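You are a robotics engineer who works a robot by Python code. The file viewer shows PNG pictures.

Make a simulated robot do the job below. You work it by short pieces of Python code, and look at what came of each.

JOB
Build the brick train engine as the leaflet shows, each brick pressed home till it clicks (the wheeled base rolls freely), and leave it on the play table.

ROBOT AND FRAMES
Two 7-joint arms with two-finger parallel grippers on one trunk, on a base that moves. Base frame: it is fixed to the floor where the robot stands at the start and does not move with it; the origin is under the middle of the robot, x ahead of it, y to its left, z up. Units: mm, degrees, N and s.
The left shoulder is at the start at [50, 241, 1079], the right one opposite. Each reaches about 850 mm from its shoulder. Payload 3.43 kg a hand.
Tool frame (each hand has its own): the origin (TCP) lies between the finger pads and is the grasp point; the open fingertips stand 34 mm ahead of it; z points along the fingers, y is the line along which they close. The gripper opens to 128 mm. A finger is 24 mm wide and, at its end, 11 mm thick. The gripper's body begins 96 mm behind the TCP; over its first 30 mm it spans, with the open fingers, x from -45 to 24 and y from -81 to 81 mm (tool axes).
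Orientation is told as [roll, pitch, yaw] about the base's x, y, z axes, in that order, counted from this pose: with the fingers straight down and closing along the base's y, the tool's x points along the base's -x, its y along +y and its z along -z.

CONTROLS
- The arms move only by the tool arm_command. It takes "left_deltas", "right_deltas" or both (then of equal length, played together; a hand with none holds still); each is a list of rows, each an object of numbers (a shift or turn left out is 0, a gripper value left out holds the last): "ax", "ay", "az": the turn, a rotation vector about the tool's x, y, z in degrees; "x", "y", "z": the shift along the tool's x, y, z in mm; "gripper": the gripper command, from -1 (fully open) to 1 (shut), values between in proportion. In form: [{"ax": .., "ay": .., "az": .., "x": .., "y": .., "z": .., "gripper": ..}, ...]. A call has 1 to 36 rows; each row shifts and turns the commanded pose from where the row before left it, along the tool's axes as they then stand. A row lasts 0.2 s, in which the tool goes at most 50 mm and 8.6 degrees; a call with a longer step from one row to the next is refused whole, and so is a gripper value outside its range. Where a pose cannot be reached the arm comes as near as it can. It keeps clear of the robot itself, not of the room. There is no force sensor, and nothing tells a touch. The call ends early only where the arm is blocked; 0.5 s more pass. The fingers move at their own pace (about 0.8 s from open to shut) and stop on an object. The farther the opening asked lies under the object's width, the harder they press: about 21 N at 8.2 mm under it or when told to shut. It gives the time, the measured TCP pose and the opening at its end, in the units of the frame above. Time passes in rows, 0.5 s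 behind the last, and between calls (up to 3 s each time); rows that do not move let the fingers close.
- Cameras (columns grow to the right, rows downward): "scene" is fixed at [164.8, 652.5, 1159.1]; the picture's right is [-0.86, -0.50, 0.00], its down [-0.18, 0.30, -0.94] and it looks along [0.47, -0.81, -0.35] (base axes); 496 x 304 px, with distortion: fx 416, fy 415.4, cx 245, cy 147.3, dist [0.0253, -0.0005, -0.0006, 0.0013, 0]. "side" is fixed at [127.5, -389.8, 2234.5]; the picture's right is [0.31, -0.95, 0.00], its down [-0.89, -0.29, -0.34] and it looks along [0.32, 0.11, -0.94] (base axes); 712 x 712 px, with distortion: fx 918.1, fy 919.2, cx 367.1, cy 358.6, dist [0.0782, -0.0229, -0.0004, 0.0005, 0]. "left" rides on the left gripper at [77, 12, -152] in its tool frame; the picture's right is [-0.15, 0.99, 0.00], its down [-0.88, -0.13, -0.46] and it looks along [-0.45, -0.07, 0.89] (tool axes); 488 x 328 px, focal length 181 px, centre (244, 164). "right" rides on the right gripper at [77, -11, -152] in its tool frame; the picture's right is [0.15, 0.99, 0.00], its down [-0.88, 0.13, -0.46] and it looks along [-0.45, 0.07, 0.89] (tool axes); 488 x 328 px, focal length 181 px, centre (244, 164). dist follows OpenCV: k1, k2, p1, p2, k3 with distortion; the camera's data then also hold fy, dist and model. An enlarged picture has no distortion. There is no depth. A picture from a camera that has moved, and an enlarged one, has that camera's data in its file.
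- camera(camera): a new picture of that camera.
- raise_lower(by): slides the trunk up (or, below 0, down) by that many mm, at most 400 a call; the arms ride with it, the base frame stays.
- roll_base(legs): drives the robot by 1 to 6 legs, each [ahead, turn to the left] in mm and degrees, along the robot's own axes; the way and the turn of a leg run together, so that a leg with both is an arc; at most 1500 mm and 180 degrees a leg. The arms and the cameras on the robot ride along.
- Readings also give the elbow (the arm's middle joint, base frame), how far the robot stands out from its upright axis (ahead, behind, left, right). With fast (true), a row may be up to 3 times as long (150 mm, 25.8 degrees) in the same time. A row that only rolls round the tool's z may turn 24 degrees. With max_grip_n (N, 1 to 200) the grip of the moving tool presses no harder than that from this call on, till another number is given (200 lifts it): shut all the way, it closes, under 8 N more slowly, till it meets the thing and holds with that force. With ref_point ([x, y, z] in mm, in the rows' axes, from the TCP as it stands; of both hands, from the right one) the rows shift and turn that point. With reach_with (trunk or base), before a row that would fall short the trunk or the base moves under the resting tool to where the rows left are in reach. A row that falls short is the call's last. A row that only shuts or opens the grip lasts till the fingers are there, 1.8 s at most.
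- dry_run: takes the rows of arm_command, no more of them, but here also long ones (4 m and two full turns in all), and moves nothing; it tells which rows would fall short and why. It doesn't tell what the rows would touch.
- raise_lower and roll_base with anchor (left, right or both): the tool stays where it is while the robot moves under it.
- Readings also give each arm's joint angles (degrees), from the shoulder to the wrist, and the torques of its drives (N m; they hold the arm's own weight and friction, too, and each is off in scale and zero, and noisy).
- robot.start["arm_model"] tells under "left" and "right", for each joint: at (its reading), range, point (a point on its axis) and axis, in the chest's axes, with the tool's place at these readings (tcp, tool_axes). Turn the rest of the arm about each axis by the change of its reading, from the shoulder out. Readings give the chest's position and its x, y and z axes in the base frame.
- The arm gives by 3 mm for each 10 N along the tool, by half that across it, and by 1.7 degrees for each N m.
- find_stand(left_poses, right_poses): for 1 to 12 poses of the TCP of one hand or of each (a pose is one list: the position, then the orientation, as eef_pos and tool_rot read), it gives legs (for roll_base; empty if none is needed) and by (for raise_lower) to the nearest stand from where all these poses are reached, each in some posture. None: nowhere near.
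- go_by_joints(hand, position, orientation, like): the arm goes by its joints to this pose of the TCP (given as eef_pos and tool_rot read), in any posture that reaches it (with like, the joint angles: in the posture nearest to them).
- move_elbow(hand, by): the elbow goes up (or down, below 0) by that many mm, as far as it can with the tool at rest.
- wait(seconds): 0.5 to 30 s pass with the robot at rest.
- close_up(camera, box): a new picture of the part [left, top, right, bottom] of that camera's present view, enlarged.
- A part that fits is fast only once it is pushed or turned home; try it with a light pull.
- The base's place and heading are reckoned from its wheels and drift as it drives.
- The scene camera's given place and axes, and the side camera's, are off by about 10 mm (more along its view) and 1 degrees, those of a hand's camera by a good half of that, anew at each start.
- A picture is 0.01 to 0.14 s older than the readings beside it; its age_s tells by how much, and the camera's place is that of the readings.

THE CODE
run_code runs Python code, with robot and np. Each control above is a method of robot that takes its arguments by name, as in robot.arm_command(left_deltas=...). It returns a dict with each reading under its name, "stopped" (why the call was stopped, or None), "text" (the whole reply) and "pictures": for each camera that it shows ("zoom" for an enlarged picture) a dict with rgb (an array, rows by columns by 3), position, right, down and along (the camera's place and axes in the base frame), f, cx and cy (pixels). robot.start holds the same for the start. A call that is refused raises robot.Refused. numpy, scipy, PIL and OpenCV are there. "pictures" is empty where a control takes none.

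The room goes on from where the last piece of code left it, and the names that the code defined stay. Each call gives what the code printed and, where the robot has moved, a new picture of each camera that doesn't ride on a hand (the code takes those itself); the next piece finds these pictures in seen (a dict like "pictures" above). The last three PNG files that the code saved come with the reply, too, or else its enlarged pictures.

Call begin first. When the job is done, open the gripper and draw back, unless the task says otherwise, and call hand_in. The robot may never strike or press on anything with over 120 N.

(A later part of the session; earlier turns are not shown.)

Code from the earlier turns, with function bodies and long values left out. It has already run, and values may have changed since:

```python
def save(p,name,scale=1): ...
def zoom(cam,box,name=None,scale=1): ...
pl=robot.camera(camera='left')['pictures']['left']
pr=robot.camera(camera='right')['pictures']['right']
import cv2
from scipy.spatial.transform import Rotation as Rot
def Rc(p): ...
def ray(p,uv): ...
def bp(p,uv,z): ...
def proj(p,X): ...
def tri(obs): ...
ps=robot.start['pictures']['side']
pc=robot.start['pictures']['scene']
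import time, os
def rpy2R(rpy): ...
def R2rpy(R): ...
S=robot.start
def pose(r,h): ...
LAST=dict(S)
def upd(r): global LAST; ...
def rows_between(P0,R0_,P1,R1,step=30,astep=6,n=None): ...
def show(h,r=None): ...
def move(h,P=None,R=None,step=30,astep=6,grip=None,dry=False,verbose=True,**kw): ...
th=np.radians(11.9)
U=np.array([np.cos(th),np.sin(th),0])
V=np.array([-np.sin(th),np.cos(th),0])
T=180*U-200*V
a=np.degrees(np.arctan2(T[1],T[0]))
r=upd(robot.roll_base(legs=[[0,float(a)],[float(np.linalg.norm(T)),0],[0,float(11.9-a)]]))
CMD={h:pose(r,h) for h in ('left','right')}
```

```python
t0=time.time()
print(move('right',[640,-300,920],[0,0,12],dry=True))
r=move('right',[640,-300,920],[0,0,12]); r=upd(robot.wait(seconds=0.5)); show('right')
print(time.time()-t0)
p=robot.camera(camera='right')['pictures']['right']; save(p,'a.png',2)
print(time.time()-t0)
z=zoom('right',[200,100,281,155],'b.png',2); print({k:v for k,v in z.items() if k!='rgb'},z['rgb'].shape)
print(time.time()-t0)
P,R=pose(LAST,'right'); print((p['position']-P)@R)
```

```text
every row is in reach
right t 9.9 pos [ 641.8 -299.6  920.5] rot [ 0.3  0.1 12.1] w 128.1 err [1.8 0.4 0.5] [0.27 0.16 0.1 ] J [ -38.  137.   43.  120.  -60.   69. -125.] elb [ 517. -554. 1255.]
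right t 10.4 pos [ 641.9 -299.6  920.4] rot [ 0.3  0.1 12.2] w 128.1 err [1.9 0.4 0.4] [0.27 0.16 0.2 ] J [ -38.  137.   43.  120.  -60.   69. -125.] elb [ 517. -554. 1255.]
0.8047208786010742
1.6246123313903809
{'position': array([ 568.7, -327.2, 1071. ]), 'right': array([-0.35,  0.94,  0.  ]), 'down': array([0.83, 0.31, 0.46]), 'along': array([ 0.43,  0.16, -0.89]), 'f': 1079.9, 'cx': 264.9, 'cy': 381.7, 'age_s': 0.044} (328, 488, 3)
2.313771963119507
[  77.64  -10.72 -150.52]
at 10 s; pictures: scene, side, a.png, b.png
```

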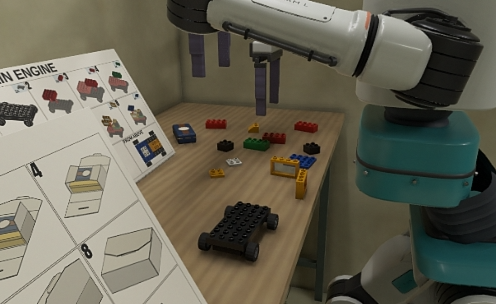

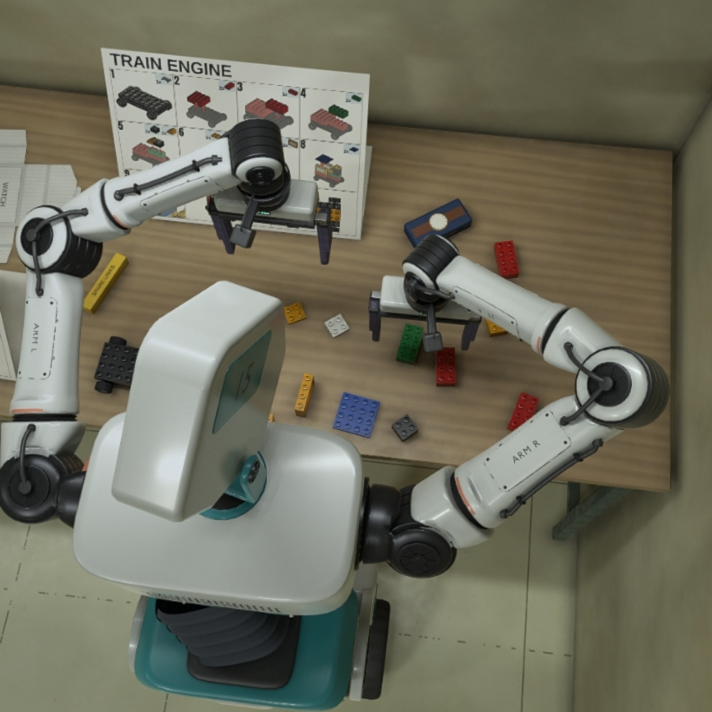

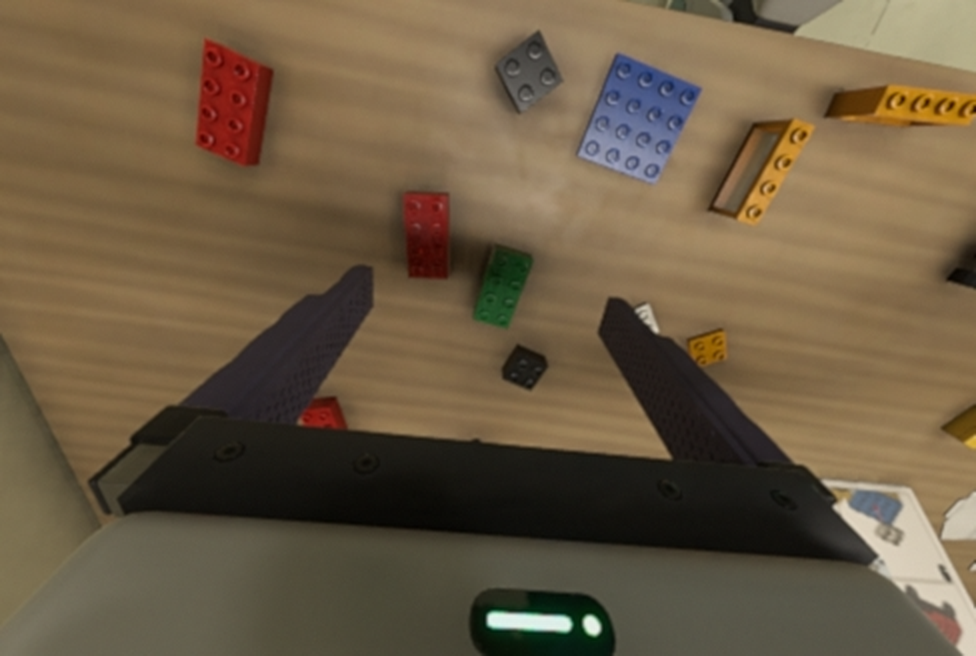

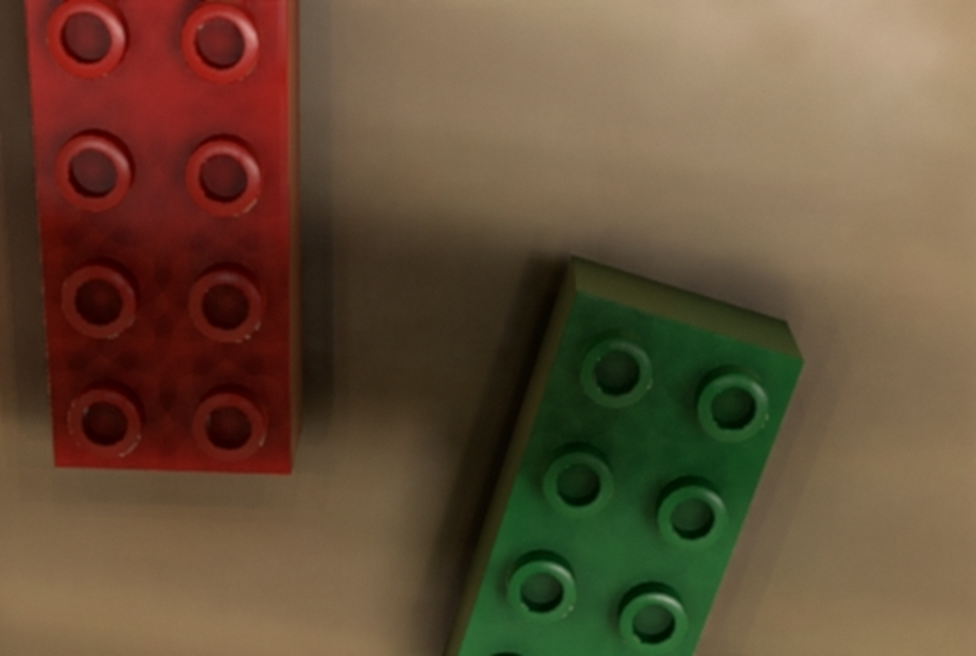

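```python
def mosaic(cam,box,k=6):
    l,t,r_,b=box; l=max(0,l);t=max(0,t);r_=min(488,r_);b=min(328,b)
    w,h=488/k,328/k
    nx=int(np.ceil((r_-l)/w-1e-6)); ny=int(np.ceil((b-t)/h-1e-6))
    l0=np.clip(round((l+r_)/2-nx*w/2),0,np.floor(488-nx*w+1e-6)); t0=np.clip(round((t+b)/2-ny*h/2),0,np.floor(328-ny*h+1e-6))
    img=np.zeros((ny*328,nx*488,3),np.uint8); out=None
    for j in range(ny):
        for i in range(nx):
            z=robot.close_up(camera=cam,box=[float(l0+i*w),float(t0+j*h),float(min(488,l0+(i+1)*w)),float(min(328,t0+(j+1)*h))])['pictures']['zoom']
            img[j*328:(j+1)*328,i*488:(i+1)*488]=z['rgb']
            if out is None: out=dict(z)
            assert abs(z['cx']+i*488-out['cx'])<0.3 and abs(z['cy']+j*328-out['cy'])<0.3,(z['cx'],z['cy'],out['cx'],out['cy'])
    out['rgb']=img; out['hand']=cam; out['cmd']=CMD[cam]; out['read']=pose(LAST,cam); out['J']=np.array(LAST[cam+'_joint angles'])
    return out
t0=time.time()
m1=mosaic('right',[190,10,425,170]); print(time.time()-t0,{k:v for k,v in m1.items() if k!='rgb'}); save(m1,'a.png')
```

```text
Traceback (most recent call last):
  File "code11", line 17, in <module>
    m1=mosaic('right',[190,10,425,170]); print(time.time()-t0,{k:v for k,v in m1.items() if k!='rgb'}); save(m1,'a.png')
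  File "code11", line 13, in mosaic
    assert abs(z['cx']+i*488-out['cx'])<0.3 and abs(z['cy']+j*328-out['cy'])<0.3,(z['cx'],z['cy'],out['cx'],out['cy'])
           ^^^^^^^^^^^^^^^^^^^^^^^^^^^^^^^^^^^^^^^^^^^^^^^^^^^^^^^^^^^^^^^^^^^^^
AssertionError: (-139.7, 935.3, 348.0, 935.4)
at 10 s; pictures: 030_zoom.png, 031_zoom.png
```

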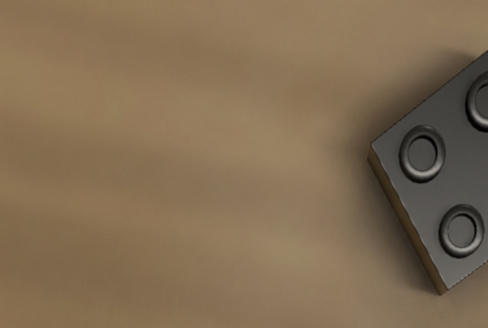

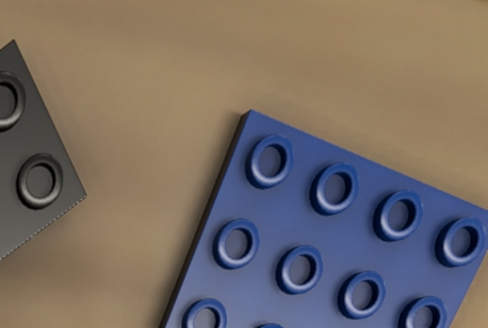

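```python
def mosaic(cam,box,k=6):
    l,t,r_,b=box; l=max(0,l);t=max(0,t);r_=min(488,r_);b=min(328,b)
    w,h=round(488/k),round(328/k); sx,sy=w-1,h-1
    nx=max(1,int(np.ceil((r_-l-1)/sx))); ny=max(1,int(np.ceil((b-t-1)/sy)))
    W,H=nx*sx+1,ny*sy+1
    l0=int(np.clip(round((l+r_)/2-W/2),1,max(1,487-W))); t0=int(np.clip(round((t+b)/2-H/2),1,max(1,327-H)))
    F=181.1*k; CX=(244-l0)*k; CY=(164-t0)*k
    img=np.zeros((int(H*k),int(W*k),3),np.uint8); out=None
    for j in range(ny):
        for i in range(nx):
            bx=[l0+i*sx,t0+j*sy,min(488,l0+i*sx+w),min(328,t0+j*sy+h)]
            z=robot.close_up(camera=cam,box=bx)['pictures']['zoom']
            s=F/z['f']; M=np.array([[s,0,CX-s*z['cx']+0.5*s-0.5],[0,s,CY-s*z['cy']+0.5*s-0.5]])
            wi=cv2.warpAffine(z['rgb'],M,img.shape[1::-1],flags=cv2.INTER_CUBIC,borderMode=cv2.BORDER_REPLICATE)
            x0=0 if i==0 else int((i*sx+0.5)*k); y0=0 if j==0 else int((j*sy+0.5)*k)
            img[y0:,x0:]=wi[y0:,x0:]
            if out is None: out=dict(z)
    out.update(rgb=img,f=F,cx=CX,cy=CY,hand=cam,cmd=CMD[cam],read=pose(LAST,cam),J=np.array(LAST[cam+'_joint angles']))
    return out
t0=time.time()
m1=mosaic('right',[190,10,425,170]); print(time.time()-t0); save(m1,'a.png')
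```

```text
4.009852170944214
at 10 s; pictures: a.png
```

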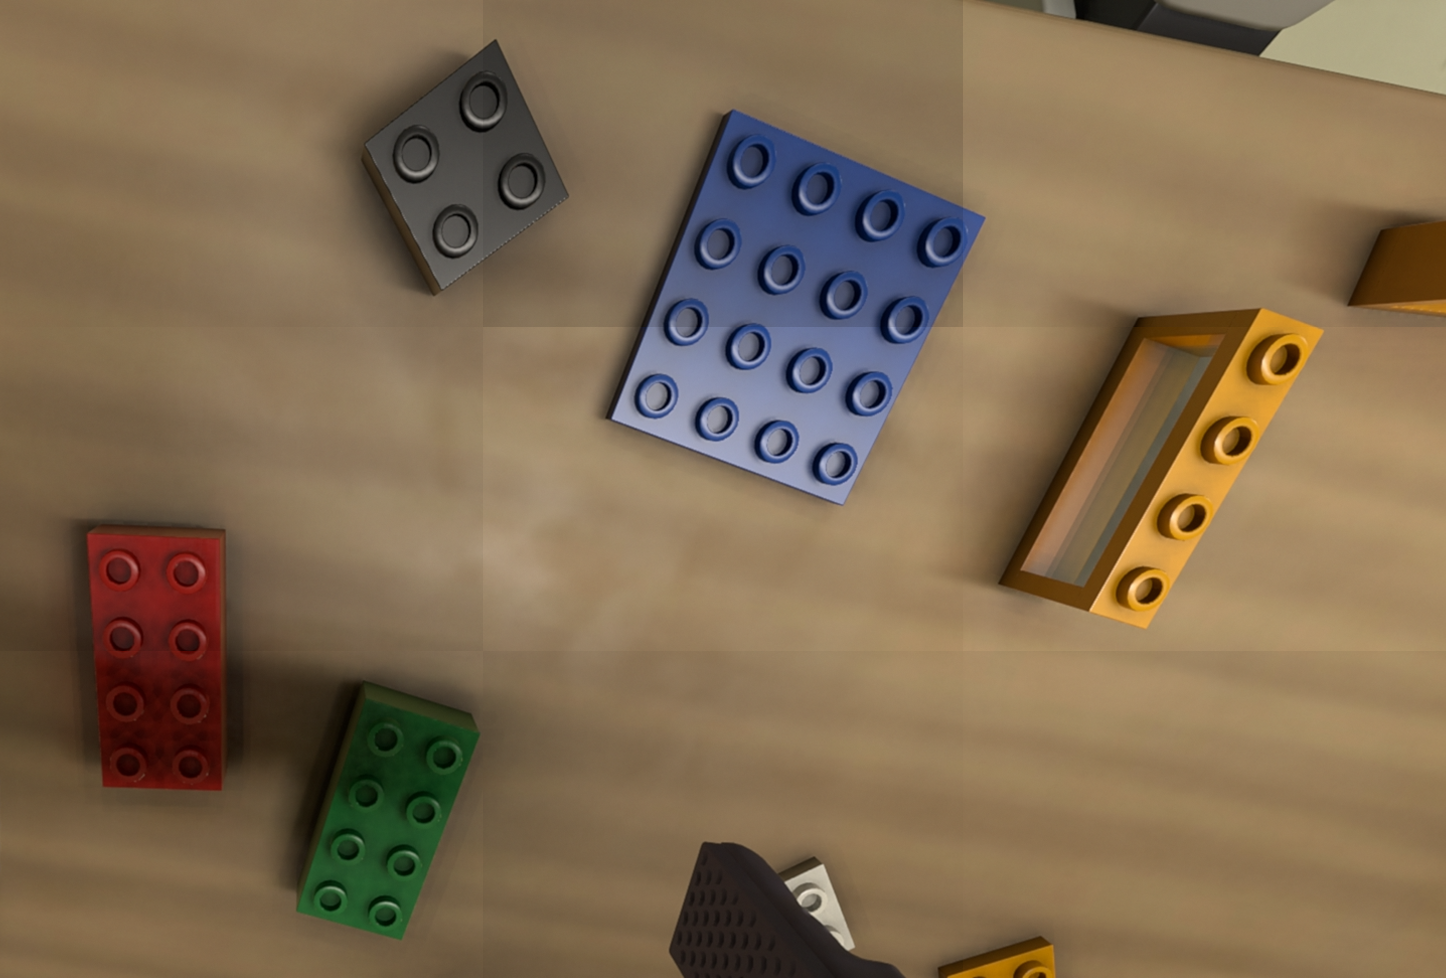

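```python
print(move('left',[560,110,950],[0,0,12],dry=True))
r=move('left',[560,110,1040],[0,0,12])
r=move('left',[560,110,930],[0,0,12]); r=upd(robot.wait(seconds=0.5)); show('left')
p=robot.camera(camera='left')['pictures']['left']; save(p,'a.png',2)
uv=proj(p,[493,137,790])[0]; print(uv)
mb=mosaic('left',[uv[0]-80,uv[1]-52,uv[0]+80,uv[1]+52]); save(mb,'b.png')
```

```text
every row is in reach
left t 12.2 pos [ 557.   110.6 1039.7] rot [-0.2 -0.1 11.6] w 128.0 err [-3.   0.6 -0.3] [-0.18 -0.14 -0.4 ] J [ 120.   48.  -88.  110.  118. -105.   66.] elb [ 373.  335. 1192.]
left t 13.3 pos [557.5 108.4 930.5] rot [-0.1  0.2 12.2] w 128.0 err [-2.5 -1.6  0.5] [-0.14  0.17  0.2 ] J [110.  51. -95. 119. 106. -93.  69.] elb [ 374.  348. 1147.]
left t 13.8 pos [558.8 110.  930.5] rot [-0.2  0.1 12.2] w 128.0 err [-1.2  0.   0.5] [-0.22  0.06  0.2 ] J [110.  51. -95. 119. 106. -93.  69.] elb [ 376.  348. 1147.]
[265.85  83.26]
at 14 s; pictures: scene, side, a.png, b.png
```

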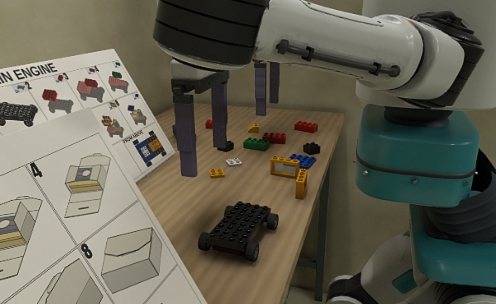

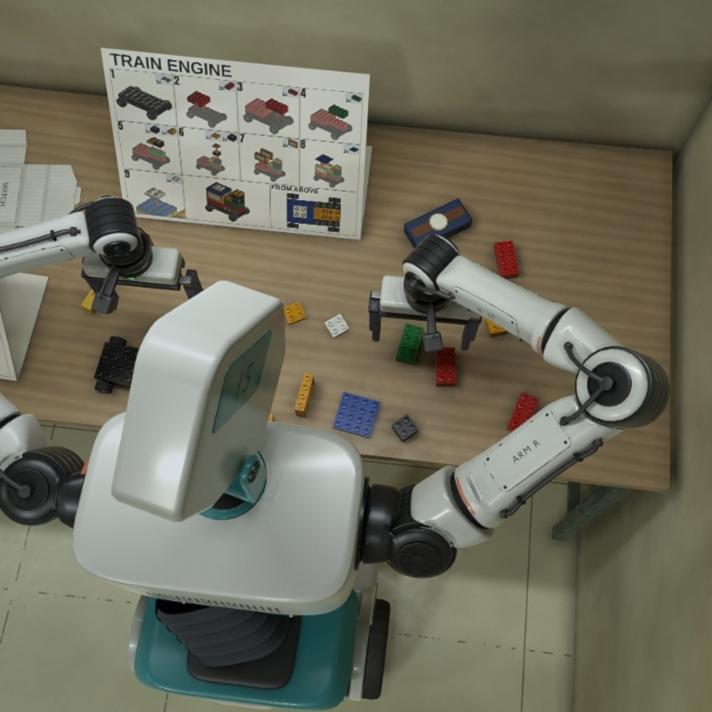

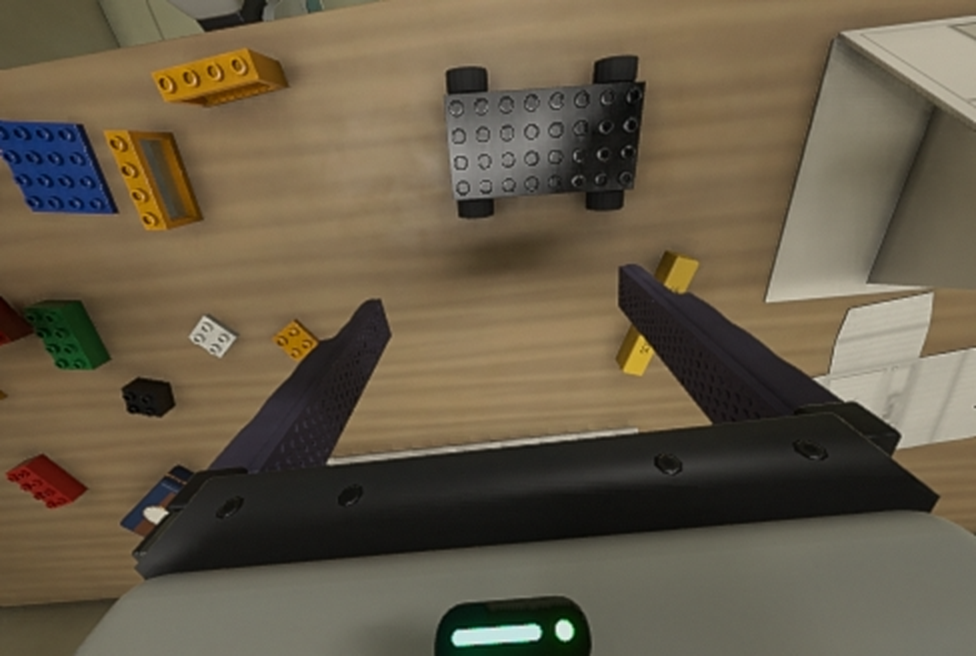

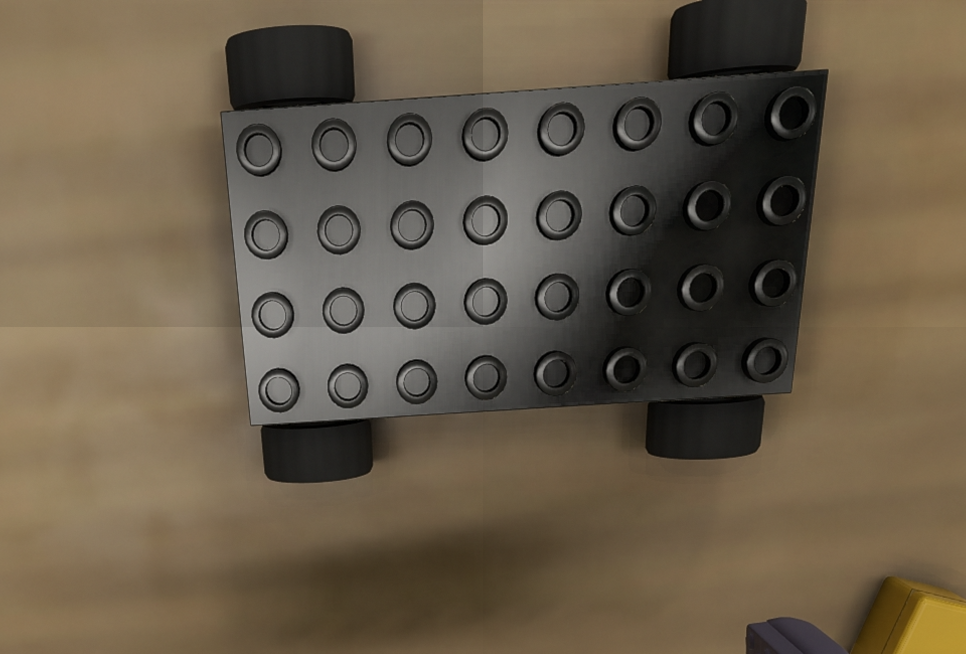

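```python
src=r'''
import numpy as np, cv2
from scipy.spatial.transform import Rotation as Rot
from scipy.spatial import ConvexHull
from scipy.optimize import least_squares
from scipy.ndimage import map_coordinates
from PIL import Image
PIT=16.0
DIM=dict(HB=19.2,HP=6.4,HW=38.4,HS=3.6,RS=4.8,GAP=0.2,BT=9.6,SL=3.4)
def T4(R=None,t=None):
    T=np.eye(4)
    if R is not None: T[:3,:3]=R
    if t is not None: T[:3,3]=t
    return T
def Tz(x,y,z,yaw=0): return T4(Rot.from_euler('z',yaw,degrees=True).as_matrix(),[x,y,z])
def T6(v): return T4(Rot.from_rotvec(np.radians(v[3:6])).as_matrix(),v[:3])
def v6(T): return np.r_[T[:3,3],np.degrees(Rot.from_matrix(T[:3,:3]).as_rotvec())]
inv=np.linalg.inv
def ap(T,X): return np.asarray(X,float)@T[:3,:3].T+T[:3,3]
def yawof(T): return np.degrees(np.arctan2(T[1,0],T[0,0]))
def boxv(x0,x1,y0,y1,z0,z1): return np.array([[x,y,z] for z in (z0,z1) for x,y in ((x0,y0),(x1,y0),(x1,y1),(x0,y1))],float)
BOXE=[(0,1),(1,2),(2,3),(3,0),(4,5),(5,6),(6,7),(7,4),(0,4),(1,5),(2,6),(3,7)]
def planes(V):
    e=ConvexHull(V).equations
    return e[np.unique(e.round(5),axis=0,return_index=True)[1]]
KIND=dict(b24=(4,2,'HB'),b22=(2,2,'HB'),p22=(2,2,'HP'),p44=(4,4,'HP'),win=(4,1,'HW'),slope=(2,2,'HB'),base=(8,4,None))
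def verts(kind,D):
    nx,ny,h=KIND[kind]; a=(nx*PIT-D['GAP'])/2; b=(ny*PIT-D['GAP'])/2
    if kind=='base': return boxv(-a,a,-b,b,-D['BT'],0),BOXE
    H=D[h]
    if kind=='slope':  # low side at -x
        V=boxv(-a,a,-b,b,0,H); V[4,2]=V[7,2]=D['SL']
        V=np.r_[V,[[0,-b,H],[0,b,H]]]
        return V,[(0,1),(1,2),(2,3),(3,0),(4,8),(8,5),(5,6),(6,9),(9,7),(7,4),(8,9),(0,4),(1,5),(2,6),(3,7)]
    return boxv(-a,a,-b,b,0,H),BOXE
def studs(kind,D=DIM):
    nx,ny,h=KIND[kind]; H=0 if h is None else D[h]
    s=np.array([[(i-(nx-1)/2)*PIT,(j-(ny-1)/2)*PIT,H] for i in range(nx) for j in range(ny)])
    return s[s[:,0]>0] if kind=='slope' else s
def solids(kind,D=DIM):
    out=[planes(verts(kind,D)[0])]
    a=np.arange(8)*np.pi/4; n=np.c_[np.cos(a),np.sin(a),0*a]
    for s in studs(kind,D):
        out.append(np.r_[np.c_[n,-(n@s)-D['RS']-0.4],[[0,0,1,-s[2]-D['HS']-0.4],[0,0,-1,s[2]]]])
    if kind=='base':
        a=np.arange(12)*np.pi/6; n=np.c_[np.cos(a),0*a,np.sin(a)]
        for x in (-1,1):
            for y in (-1,1):
                c=np.array([x*D.get('WX',48),y*D.get('WY',40),D.get('WZ',-16)])
                out.append(np.r_[np.c_[n,-(n@c)-D.get('WR',16.5)],[[0,1,0,-c[1]-7.5],[0,-1,0,c[1]-7.5]]])
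    return out
def hidden(C,X,sol,eps=0.35):
    # segment from X (backed off) to C hits a solid?
    d=C-X; L=np.linalg.norm(d,axis=1,keepdims=True); d=d/L; h=np.zeros(len(X),bool)
    for E in sol:
        num=-(X@E[:,:3].T+E[:,3]+0.02); den=d@E[:,:3].T
        with np.errstate(divide='ignore',invalid='ignore'): t=num/den
        t0=np.where(den<0,t,-1e9).max(1); t1=np.where(den>0,t,1e9).min(1)
        par=((den==0)&(num<0)).any(1)
        h|=(t1>np.maximum(t0,eps))&(t0<L[:,0])&~par
    return h
def samples(kind,D=DIM,ds=1.5):
    V,E=verts(kind,D); I=[];S=[];K=[]
    for k,(i,j) in enumerate(E):
        L=np.linalg.norm(V[i]-V[j]); n=max(2,int((L-2)/ds))
        for s in np.linspace(1.2/L,1-1.2/L,n): I.append((i,j)); S.append(s); K.append(k)
    return np.array(I),np.array(S)[:,None],np.array(K)
def pts(kind,I,S,D=DIM):
    V,_=verts(kind,D); d=V[I[:,1]]-V[I[:,0]]
    return V[I[:,0]]+S*d, d/np.linalg.norm(d,axis=1,keepdims=True)
def pj(p,Xc): return np.c_[p['f']*Xc[:,0]/Xc[:,2]+p['cx']-0.5,p['f']*Xc[:,1]/Xc[:,2]+p['cy']-0.5]
def prep(p):
    if 'g' not in p:
        a=np.sqrt((p['rgb'].astype(np.float32)+4)/255)*255
        a=cv2.GaussianBlur(a,(0,0),0.8)
        p['g']=(cv2.Sobel(a,cv2.CV_32F,1,0)/8,cv2.Sobel(a,cv2.CV_32F,0,1)/8)
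    return p['g']
def grad(p,uv,n):
    gx,gy=prep(p); sh=uv.shape[:-1]
    mx=uv[...,0].astype(np.float32).reshape(sh[0],-1); my=uv[...,1].astype(np.float32).reshape(sh[0],-1)
    a=cv2.remap(gx,mx,my,cv2.INTER_LINEAR).reshape(sh+(3,)); b=cv2.remap(gy,mx,my,cv2.INTER_LINEAR).reshape(sh+(3,))
    return a*n[...,0:1]+b*n[...,1:2]
def visible(p,kind,Tco,occ=(),D=DIM,ds=1.5,minsep=3.0):
    # occ: list of (Tco_other, solids)
    I,S,K=samples(kind,D,ds); X,d=pts(kind,I,S,D); Xc=ap(Tco,X)
    ok=~hidden(inv(Tco)[:3,3],X,solids(kind,D))
    for To,sol in occ:
        Ti=inv(To); ok&=~hidden(Ti[:3,3],ap(Ti,Xc),sol)
    uv=pj(p,Xc); t=pj(p,ap(Tco,X+0.5*d))-uv; L=np.linalg.norm(t,axis=1,keepdims=True); t=t/L
    H,W=p['rgb'].shape[:2]
    ok&=(uv[:,0]>6)&(uv[:,1]>6)&(uv[:,0]<W-6)&(uv[:,1]<H-6)&(L[:,0]>0.12*p['f']/Xc[:,2])&(Xc[:,2]>5)
    if 'mask' in p:
        q=np.clip(uv.round().astype(int),0,[W-1,H-1]); ok&=~p['mask'][q[:,1],q[:,0]]
    n=np.c_[-t[:,1],t[:,0]]
    I,S,K,uv,n=I[ok],S[ok],K[ok],uv[ok],n[ok]
    if minsep and len(uv):
        dd=uv[:,None]-uv[None]; dn=np.abs((dd*n[:,None]).sum(2)); dl=np.linalg.norm(dd,axis=2)
        bad=((dn<minsep)&(dl<minsep+6)&(K[:,None]!=K[None])&(np.abs(n@n.T)>0.9)).any(1)
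        I,S,K,uv,n=I[~bad],S[~bad],K[~bad],uv[~bad],n[~bad]
    return I,S,K,uv,n
def assoc(p,kind,Tco,occ=(),D=DIM,rng=4,thr=1.2,skip=()):
    I,S,K,uv,n=visible(p,kind,Tco,occ,D)
    if len(skip): 
        m=~np.isin(K,skip); I,S,K,uv,n=I[m],S[m],K[m],uv[m],n[m]
    if len(uv)==0: return None
    o=np.arange(-rng,rng+0.01,0.25); t=np.c_[n[:,1],-n[:,0]]
    g=0
    for a in (-2,0,2):
        g=g+grad(p,uv[:,None]+o[None,:,None]*n[:,None]+a*t[:,None],n[:,None])/3
    m=np.linalg.norm(g,axis=2)
    pk=np.zeros_like(m,bool); pk[:,1:-1]=(m[:,1:-1]>=m[:,:-2])&(m[:,1:-1]>m[:,2:])
    sc=m*pk*np.exp(-0.5*(o/(0.8*rng))**2); j=sc.argmax(1); mm=m[np.arange(len(j)),j]; ok=(sc.max(1)>0)&(mm>thr)
    w=np.exp(-0.5*((o[None]-o[j][:,None])/1.0)**2)*np.clip(m-0.5*mm[:,None],0,None)
    off=(w*o).sum(1)/(w.sum(1)+1e-9)
    q=uv+off[:,None]*n
    return dict(I=I[ok],S=S[ok],K=K[ok],q=q[ok],n=n[ok],w=np.clip(mm[ok]/6,0.3,1),kind=kind,nvis=len(ok))
def resid(p,A,Tco,D=DIM):
    X,_=pts(A['kind'],A['I'],A['S'],D)
    return ((pj(p,ap(Tco,X))-A['q'])*A['n']).sum(1)*A['w']
def coarse(p,items,Tco,occ=(),rxy=5,ryaw=6,syaw=1.0,cap=8):
    # items: list of (kind,T_obj_part). search x,y,yaw in the object frame
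    Xs=[];ns=[]
    for a,(kind,Tp) in enumerate(items):
        oc=list(occ)+[(Tco@T2,solids(k2)) for b,(k2,T2) in enumerate(items) if b!=a]
        I,S,K,uv,n=visible(p,kind,Tco@Tp,oc,minsep=0)
        if len(uv): Xs.append(ap(Tp,pts(kind,I,S)[0])); ns.append(n)
    X=np.concatenate(Xs); n=np.concatenate(ns)
    st=0.35; g=np.arange(-rxy,rxy+0.01,st); G=np.array([[a,b,0] for a in g for b in g]); best=(-1,)
    for y in np.arange(-ryaw,ryaw+0.01,syaw):
        Xr=ap(Tz(0,0,0,y),X); uv=pj(p,ap(Tco,(Xr[None]+G[:,None]).reshape(-1,3))).reshape(len(G),len(X),2)
        s=np.minimum(np.linalg.norm(grad(p,uv,n[None]),axis=2),cap).mean(1); j=s.argmax()
        if s[j]>best[0]: best=(s[j],G[j],y)
    return Tco@Tz(best[1][0],best[1][1],0,best[2]),best
def overlay(p,objs,name=None,As=(),scale=1,gamma=0.7,crop=None,occ=(),rings=True):
    im=(255*(p['rgb']/255.)**gamma).astype(np.uint8)
    im=cv2.resize(im,None,fx=scale,fy=scale,interpolation=cv2.INTER_CUBIC); al=[]
    def dot(uv,c):
        for u,v in ((uv+0.5)*scale-0.5):
            if abs(u)<9e3 and abs(v)<9e3: cv2.circle(im,(int(u*16),int(v*16)),12,c,-1,cv2.LINE_AA,4)
    for a,(kind,T) in enumerate(objs):
        oc=list(occ)+[(T2,solids(k2)) for b,(k2,T2) in enumerate(objs) if b!=a]
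        I,S,K,uv,n=visible(p,kind,T,oc,minsep=0); dot(uv,(0,255,255)); al.append(uv)
        if rings:
            an=np.arange(12)*np.pi/6; c=np.c_[np.cos(an),np.sin(an),0*an]*DIM['RS']+[0,0,DIM['HS']]
            X=ap(T,(studs(kind)[:,None]+c[None]).reshape(-1,3)); ok=np.ones(len(X),bool)
            for To,sol in oc:
                Ti=inv(To); ok&=~hidden(Ti[:3,3],ap(Ti,X),sol[:1])
            dot(pj(p,X[ok]),(255,255,0))
    if crop is not None:
        al=np.concatenate(al)*scale; a=np.maximum(al.min(0)-crop,0).astype(int); b=(al.max(0)+crop).astype(int); im=im[a[1]:b[1],a[0]:b[0]]
    if name: Image.fromarray(im).save(name)
    return im
def camT(p): return T4(np.array([p['right'],p['down'],p['along']]).T,p['position'])
def ortho(T):
    T=T.copy(); T[:3,:3]=Rot.from_matrix(T[:3,:3]).as_matrix(); return T
'''
open('fitlib.py','w').write(src); exec(src)
def bp2(p,uv,z,Twc=None):
    Twc=ortho(camT(p)) if Twc is None else Twc
    d=Twc[:3,:3]@np.array([(uv[0]+.5-p['cx'])/p['f'],(uv[1]+.5-p['cy'])/p['f'],1]); return Twc[:3,3]+d*(z-Twc[2,3])/d[2]
TZ=762.
def quad(p,c,h):
    Q=np.array([bp2(p,u,TZ+h) for u in c]); print(np.linalg.norm(Q-np.roll(Q,-1,0),axis=1))
    d=Q[1]-Q[0]+Q[2]-Q[3]; m=Q.mean(0); return Tz(m[0],m[1],TZ,np.degrees(np.arctan2(d[1],d[0])))
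OBJ={}
OBJ['blue']=('p44',quad(m1,[(734,110),(612,419),(843,504),(985,217)],6.4))
OBJ['blk2']=('b22',quad(m1,[(367,146),(440,292),(568,196),(496,40)],19.2))
OBJ['red2']=('b24',quad(m1,[(88,533),(103,786),(222,790),(224,538)],19.2))
OBJ['green']=('b24',quad(m1,[(363,699),(299,911),(402,939),(479,732)],19.2))
OBJ['win1']=('win',quad(m1,[(1262,308),(1090,609),(1146,628),(1323,330)],38.4))
for k,(kind,T) in OBJ.items(): print(k,T[:3,3],yawof(T))
Tcw=inv(ortho(camT(m1)))
overlay(m1,[(k,Tcw@T) for k,T in OBJ.values()],'a.png');
Tb=quad(mb,[(221,112),(828,69),(792,392),(251,425)],32); print(Tb[:3,3],yawof(Tb))
```

```text
[66.18 65.65 65.9  65.43]
[32.36 33.27 32.66 32.62]
[66.89 33.23 66.96 34.17]
[66.08 32.17 66.62 33.12]
[65.82 15.87 66.14 15.56]
blue [ 518.23 -227.68  762.  ] 2.7355534892081628
blk2 [ 520.49 -314.19  762.  ] 53.0240373426061
red2 [ 649.55 -347.13  762.  ] 17.674355787995793
green [ 670.05 -274.64  762.  ] 4.005940501827078
win1 [ 517.66 -133.21  762.  ] 5.42259612375845
[135.75  67.59 136.23  67.43]
[477.96 143.45 762.  ] 97.02531242870714
at 14 s; pictures: a.png
```

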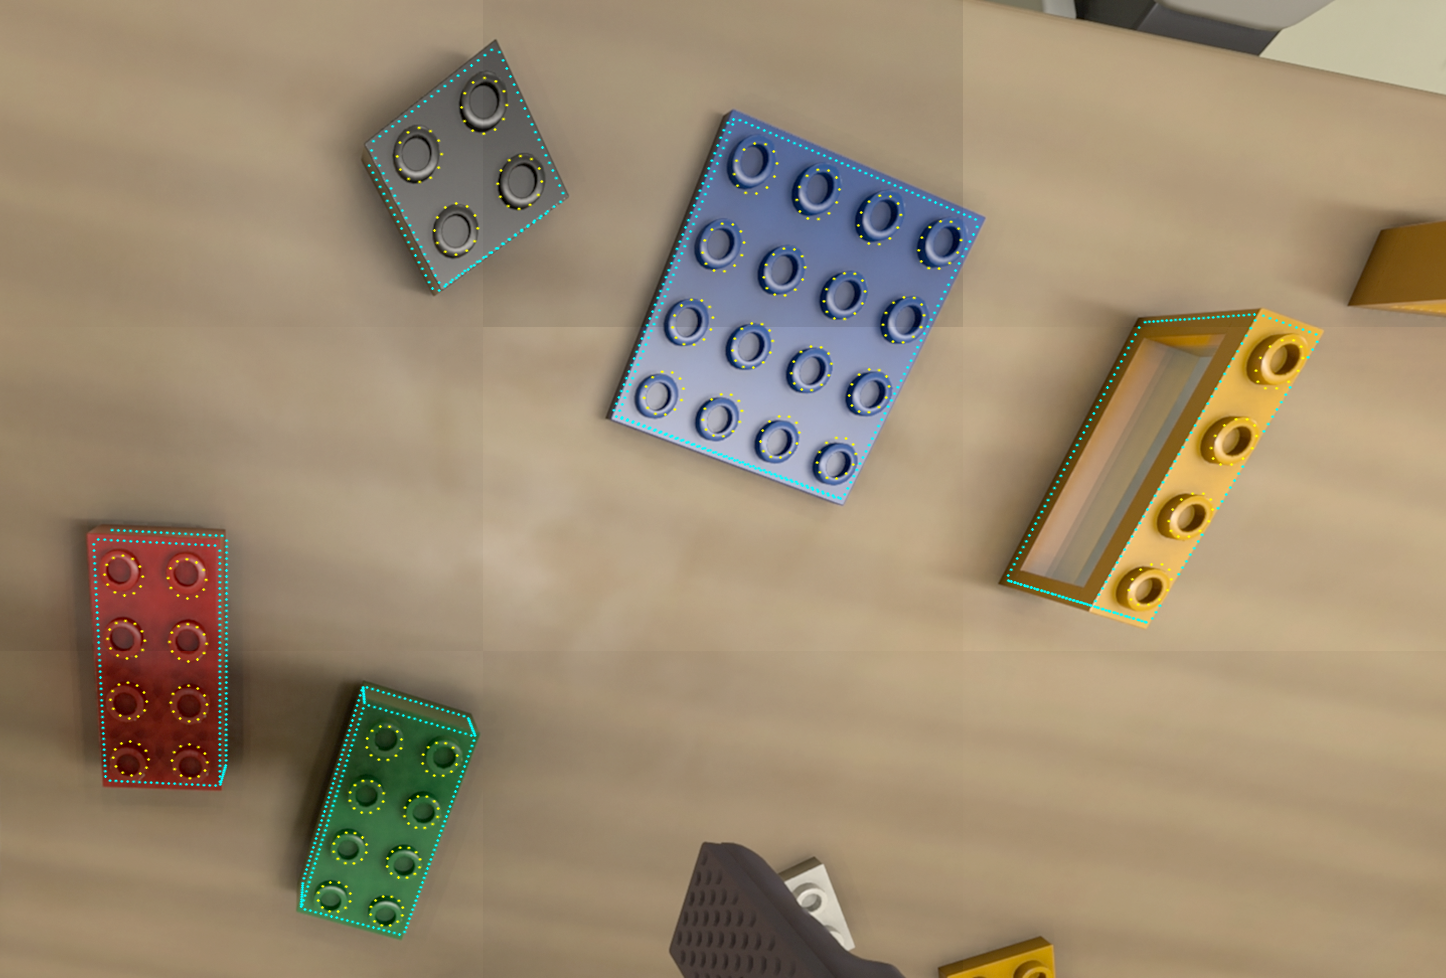

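```python
def mosaic(cam,box,k=6):
    l,t,r_,b=box; l=max(0,l);t=max(0,t);r_=min(488,r_);b=min(328,b)
    w,h=round(488/k),round(328/k); sx,sy=w-2,h-2
    nx=max(1,int(np.ceil((r_-l-2)/sx))); ny=max(1,int(np.ceil((b-t-2)/sy)))
    while nx*sx+2>486: nx-=1
    while ny*sy+2>326: ny-=1
    W,H=nx*sx+2,ny*sy+2
    l0=int(np.clip(round((l+r_)/2-W/2),1,487-W)); t0=int(np.clip(round((t+b)/2-H/2),1,327-H))
    F=181.1*k; CX=(244-l0)*k; CY=(164-t0)*k
    img=np.zeros((int(H*k),int(W*k),3),np.float32); have=np.zeros(img.shape[:2],bool); out=None
    for j in range(ny):
        for i in range(nx):
            bx=[l0+i*sx,t0+j*sy,l0+i*sx+w,t0+j*sy+h]
            z=robot.close_up(camera=cam,box=bx)['pictures']['zoom']
            s=F/z['f']; M=np.array([[s,0,CX-s*z['cx']+0.5*s-0.5],[0,s,CY-s*z['cy']+0.5*s-0.5]])
            wi=cv2.warpAffine(z['rgb'].astype(np.float32),M,img.shape[1::-1],flags=cv2.INTER_CUBIC,borderMode=cv2.BORDER_REPLICATE)
            mk=np.zeros_like(have); mk[int(j*sy*k):int((j*sy+h)*k),int(i*sx*k):int((i*sx+w)*k)]=True
            ov=mk&have
            if ov.any(): wi*=img[ov].mean(0)/wi[ov].mean(0)
            x0=0 if i==0 else int((i*sx+1)*k); y0=0 if j==0 else int((j*sy+1)*k)
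            img[y0:,x0:]=wi[y0:,x0:]; have|=mk
            if out is None: out=dict(z)
    out.update(rgb=np.clip(img,0,255).astype(np.uint8),f=F,cx=CX,cy=CY,hand=cam,cmd=CMD[cam],read=pose(LAST,cam),J=np.array(LAST[cam+'_joint angles']))
    return out
TCN={'left':T4(np.array([[-0.146,0.989,0],[-0.8805,-0.130,-0.456],[-0.451,-0.0665,0.890]]).T,[77,12,-152]),
     'right':T4(np.array([[0.146,0.989,0],[-0.8805,0.130,-0.456],[-0.451,0.0665,0.890]]).T,[77,-11,-152])}
TCN={h:ortho(T) for h,T in TCN.items()}; TC={h:T.copy() for h,T in TCN.items()}
def Tcmd(h): return T4(CMD[h][1],CMD[h][0])
def boxfor(h,X,mar=5):
    uv=pj(dict(f=181.1,cx=244,cy=164),ap(inv(Tcmd(h)@TC[h]),X)); return [*(uv.min(0)-mar),*(np.minimum(uv.max(0)+mar,[488,225]))]
def corners(names): return np.concatenate([ap(OBJ[n][1],verts(OBJ[n][0],DIM)[0]) for n in names])
def settle(h,s=0.5): upd(robot.wait(seconds=s))
VIEWS=[m1]
CL=['blue','blk2','red2','green','win1']
for P,rpy in [([660,-240,895],[0,0,12]),([620,-220,900],[0,0,50]),([630,-300,900],[0,0,-35]),([590,-300,900],[0,0,-80]),([600,-230,890],[0,-25,12]),([620,-260,900],[25,0,12]),([620,-240,980],[-12,10,0])]:
    t=move('right',P,rpy,dry=True)
    if 'every row' not in t: print(P,rpy,t); continue
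    move('right',P,rpy,verbose=False); settle('right',1); show('right')
    VIEWS.append(mosaic('right',boxfor('right',corners(CL)),k=4))
print([v['rgb'].shape for v in VIEWS])
def sheet(ims,name,w=700,cols=2):
    ims=[cv2.resize(i,(w,int(i.shape[0]*w/i.shape[1])),interpolation=cv2.INTER_AREA) for i in ims]; rows=[]
    for i in range(0,len(ims),cols):
        g=ims[i:i+cols]; H=max(a.shape[0] for a in g); row=np.zeros((H,w*cols,3),np.uint8)
        for j,a in enumerate(g): row[:a.shape[0],j*w:(j+1)*w]=a
        rows.append(row)
    Image.fromarray(np.concatenate(rows)).save(name)
sheet([v['rgb'] for v in VIEWS],'a.png',500,3)
```

```text
right t 16.0 pos [ 659.4 -238.6  893.4] rot [ 0.3  0.1 12.2] w 128.1 err [-0.6  1.4 -1.6] [0.27 0.16 0.2 ] J [ -51.  146.   52.  112.  -64.   67. -119.] elb [ 559. -502. 1237.]
right t 18.8 pos [ 618.6 -220.2  900.1] rot [-0.1 -0.2 50.2] w 128.1 err [-1.4 -0.2  0.1] [ 0.09 -0.21  0.2 ] J [ -53.  146.   59.  119.  -66.   69. -147.] elb [ 568. -498. 1233.]
right t 23.1 pos [ 629.8 -299.5  897.5] rot [  0.1  -0.1 -34.9] w 128.1 err [-0.2  0.5 -2.5] [ 0.02 -0.14  0.1 ] J [-39. 138.  41. 123. -63.  65. -75.] elb [ 519. -551. 1252.]
right t 26.0 pos [ 590.7 -300.2  899.1] rot [  0.1  -0.1 -79.7] w 128.1 err [ 0.7 -0.2 -0.9] [-0.08 -0.12  0.3 ] J [-36. 135.  42. 131. -65.  65. -24.] elb [ 507. -565. 1256.]
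right t 30.6 pos [ 598.7 -230.1  889. ] rot [  0.  -25.1  12.2] w 128.1 err [-1.3 -0.1 -1. ] [ 0.02 -0.1   0.2 ] J [ -49.  144.   58.  144. -101.   66.  -74.] elb [ 558. -513. 1237.]
right t 33.1 pos [ 619.1 -259.5  900.7] rot [25.4 -0.2 11.9] w 128.1 err [-0.9  0.5  0.7] [ 0.43 -0.11 -0.1 ] J [ -52.  118.   53.  124.  -60.   59. -132.] elb [ 502. -623. 1168.]
right t 36.1 pos [ 620.  -240.7  976.9] rot [-10.5   9.7   0.6] w 128.1 err [ 0.  -0.7 -3.1] [ 1.48 -0.29  0.34] J [-66. 147.  84. 104. -61. 104. -99.] elb [ 591. -489. 1186.]
[(978, 1446, 3), (648, 1448, 3), (968, 968, 3), (968, 968, 3), (968, 968, 3), (648, 1448, 3), (968, 968, 3), (648, 968, 3)]
at 36 s; pictures: scene, side, a.png
```

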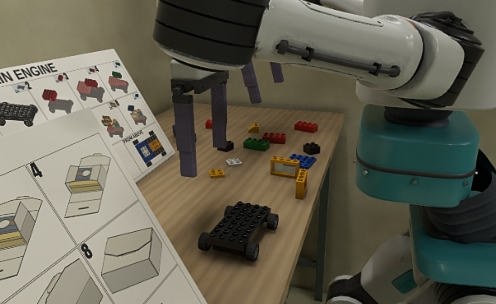

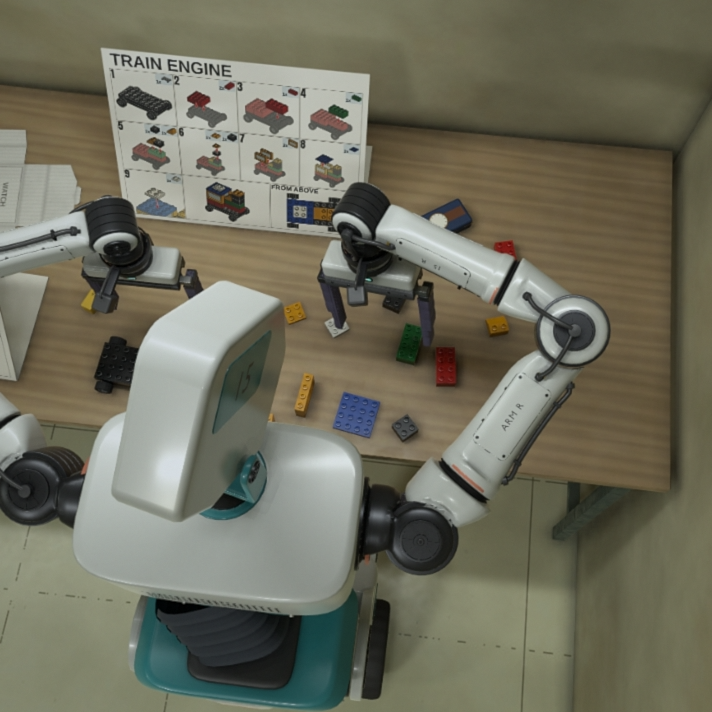

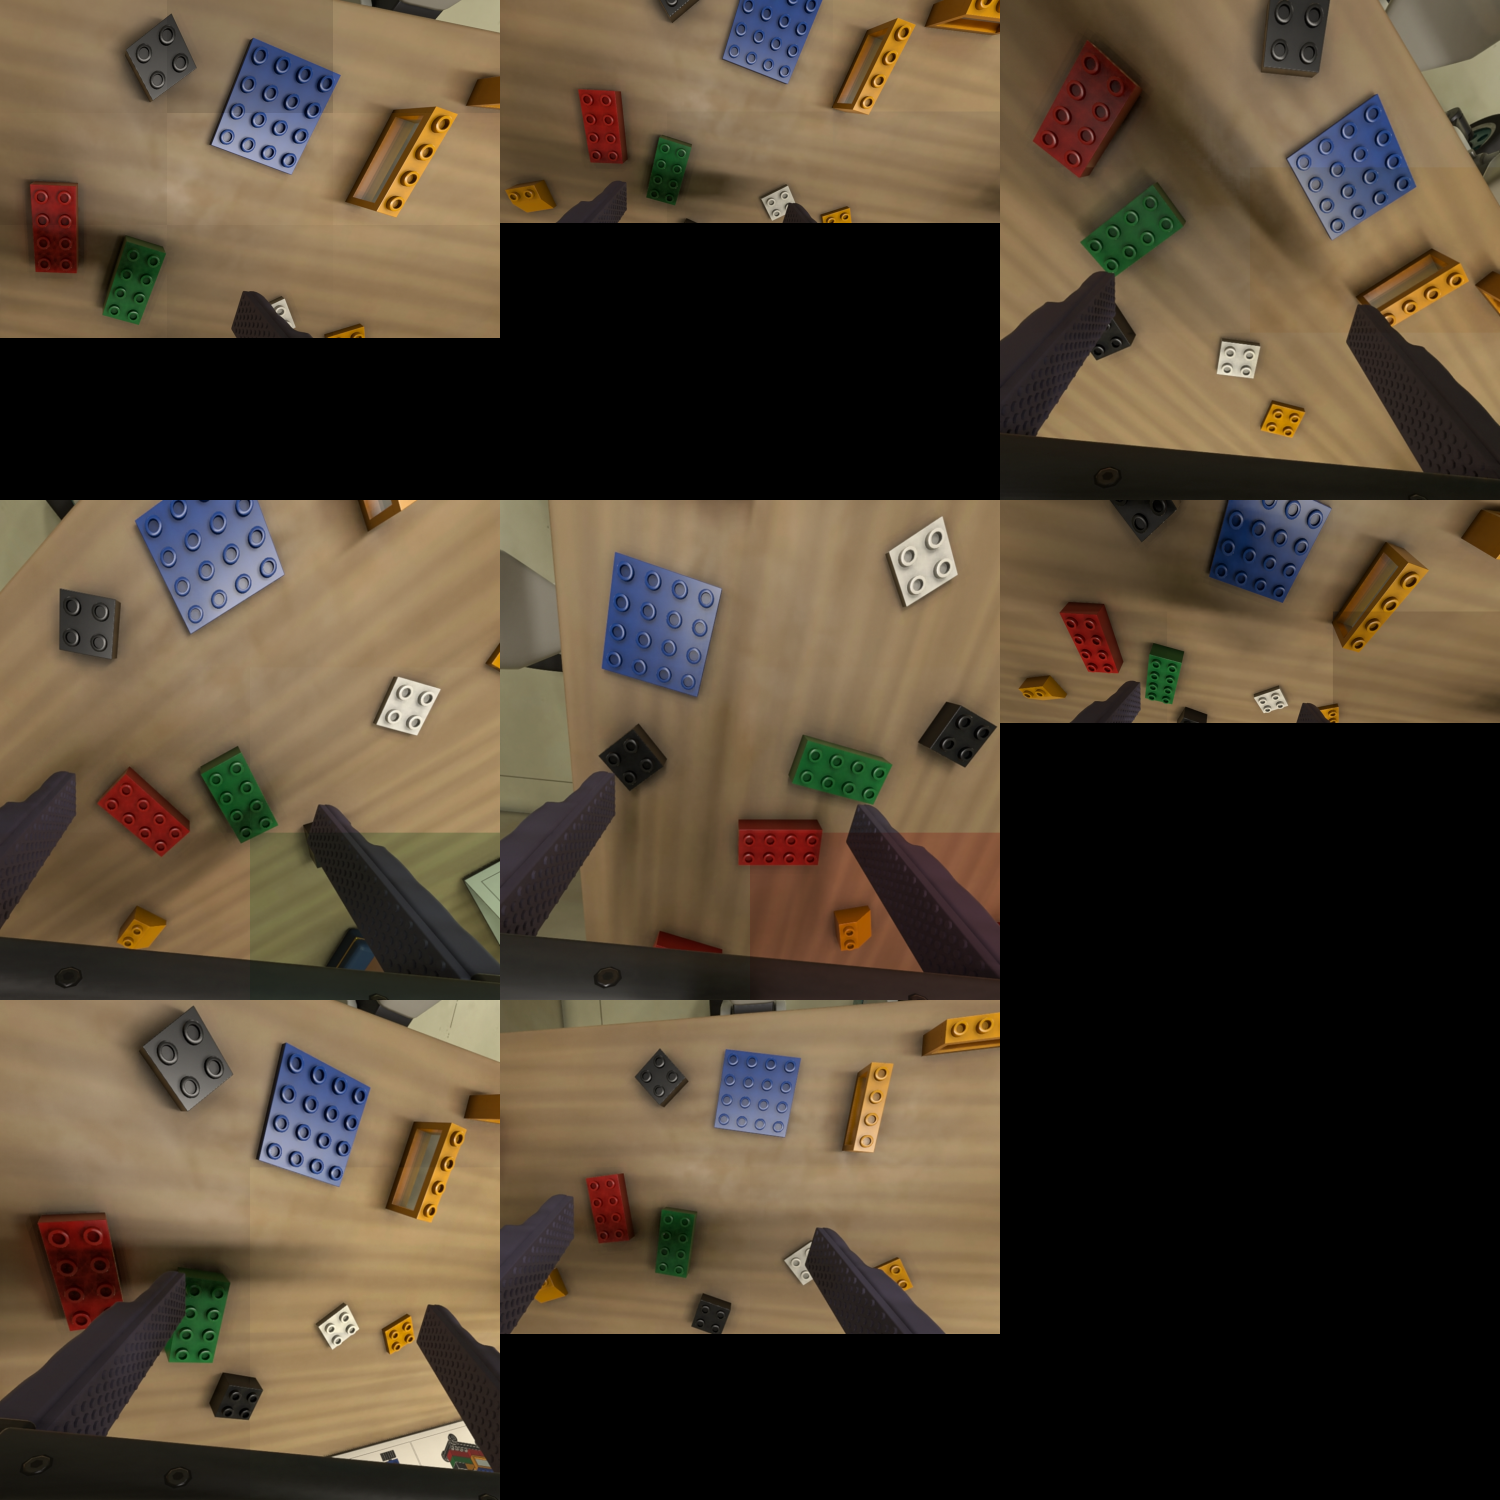

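```python
import inspect
def mosaic(cam,box,k=6):
    l,t,r_,b=box; l=max(0,l);t=max(0,t);r_=min(488,r_);b=min(328,b)
    w,h=round(488/k),round(328/k); sx,sy=w-2,h-2
    nx=max(1,int(np.ceil((r_-l-2)/sx))); ny=max(1,int(np.ceil((b-t-2)/sy)))
    while nx*sx+2>486: nx-=1
    while ny*sy+2>326: ny-=1
    W,H=nx*sx+2,ny*sy+2
    l0=int(np.clip(round((l+r_)/2-W/2),1,487-W)); t0=int(np.clip(round((t+b)/2-H/2),1,327-H))
    F=181.1*k; CX=(244-l0)*k; CY=(164-t0)*k
    img=np.zeros((int(H*k),int(W*k),3),np.float32); have=np.zeros(img.shape[:2],bool); out=None; gs=[]
    for j in range(ny):
        for i in range(nx):
            bx=[l0+i*sx,t0+j*sy,l0+i*sx+w,t0+j*sy+h]
            z=robot.close_up(camera=cam,box=bx)['pictures']['zoom']
            s=F/z['f']; M=np.array([[s,0,CX-s*z['cx']+0.5*s-0.5],[0,s,CY-s*z['cy']+0.5*s-0.5]])
            wi=cv2.warpAffine(z['rgb'].astype(np.float32),M,img.shape[1::-1],flags=cv2.INTER_CUBIC,borderMode=cv2.BORDER_REPLICATE)
            mk=np.zeros_like(have); mk[int(j*sy*k):int((j*sy+h)*k),int(i*sx*k):int((i*sx+w)*k)]=True
            ov=mk&have; g=img[ov].mean()/wi[ov].mean() if ov.any() else 1.; wi*=g; gs.append(g)
            x0=0 if i==0 else int((i*sx+1)*k); y0=0 if j==0 else int((j*sy+1)*k)
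            wr=mk&~have; wr[y0:,x0:]|=mk[y0:,x0:]
            img[wr]=wi[wr]; have|=mk
            if out is None: out=dict(z)
    out.update(rgb=np.clip(img/np.mean(gs),0,255).astype(np.uint8),f=F,cx=CX,cy=CY,hand=cam,cmd=CMD[cam],read=pose(LAST,cam),J=np.array(LAST[cam+'_joint angles']),w=LAST[cam+'_width'])
    return out
TZ=772.
OBJ['blue']=('p44',quad(m1,[(734,110),(612,419),(843,504),(985,217)],6.4))
OBJ['blk2']=('b22',quad(m1,[(367,146),(440,292),(568,196),(496,40)],19.2))
OBJ['red2']=('b24',quad(m1,[(88,533),(103,786),(222,790),(224,538)],19.2))
OBJ['green']=('b24',quad(m1,[(363,699),(299,911),(402,939),(479,732)],19.2))
OBJ['win1']=('win',quad(m1,[(1262,308),(1090,609),(1146,628),(1323,330)],38.4))
def Tread(v): return T4(v['read'][1],v['read'][0])
obs=[];t0=time.time()
for a,v in enumerate(VIEWS):
    Tcw=inv(Tread(v)@TC['right'])
    for n in ('blue','red2','green','win1'):
        kind,T=OBJ[n]
        if len(visible(v,kind,Tcw@T,minsep=0)[0])<60: continue
        Tf,b=coarse(v,[(kind,np.eye(4))],Tcw@T,rxy=12,ryaw=1.5,syaw=1.5); print(a,n,round(b[0],1),b[1],b[2])
        obs.append((a,n,Tf))
print(time.time()-t0)
sheet([overlay(v,[(OBJ[n][0],T) for b,n,T in obs if b==a]) for a,v in enumerate(VIEWS)],'a.png',600,3)
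```

```text
[63.99 63.48 63.72 63.26]
[31.24 32.12 31.53 31.5 ]
[64.58 32.08 64.65 32.99]
[63.8  31.06 64.32 31.98]
[63.39 15.29 63.69 14.98]
0 blue 8.0 [-0.1   0.25  0.  ] 0.0
0 red2 7.0 [-0.1 -0.8  0. ] 0.0
0 green 7.4 [ 0.6 -0.1  0. ] -1.5
0 win1 7.9 [0.25 0.95 0.  ] 0.0
1 blue 8.0 [-0.8   0.25  0.  ] 0.0
1 red2 6.9 [-1.15 -1.5   0.  ] 1.5
1 green 7.6 [-0.45 -0.45  0.  ] 0.0
1 win1 7.8 [-0.8   0.95  0.  ] 0.0
2 blue 8.0 [-1.5   0.95  0.  ] 0.0
2 red2 6.0 [-1.15 -0.8   0.  ] 0.0
2 green 7.1 [-0.8 -0.1  0. ] -1.5
2 win1 6.2 [-1.5   1.65  0.  ] 0.0
3 blue 7.9 [ 0.25 -1.85  0.  ] 0.0
3 red2 7.7 [-0.45 -3.6   0.  ] 0.0
3 green 7.9 [ 0.6 -2.9  0. ] -1.5
4 blue 6.6 [-1.15 -2.55  0.  ] 0.0
4 red2 8.0 [-1.5 -3.6  0. ] 0.0
4 green 7.9 [-0.8  -3.25  0.  ] -1.5
5 blue 6.6 [ 4.1  -2.55  0.  ] 0.0
5 red2 6.4 [ 4.1 -4.3  0. ] 1.5
5 green 7.8 [ 6.2 -1.5  0. ] -1.5
5 win1 6.6 [2.7  2.35 0.  ] -1.5
6 blue 7.8 [-0.1  4.1  0. ] 0.0
6 red2 6.5 [0.95 1.3  0.  ] 0.0
6 green 5.5 [1.3  3.05 0.  ] -1.5
6 win1 8.0 [0.6 5.5 0. ] 0.0
7 blue 8.0 [-0.8 -2.2  0. ] 0.0
7 red2 7.9 [-0.8  -2.55  0.  ] 0.0
7 green 7.2 [-0.1  -2.55  0.  ] -1.5
7 win1 8.0 [-0.45 -1.15  0.  ] 0.0
14.719009160995483
at 36 s; pictures: a.png
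```

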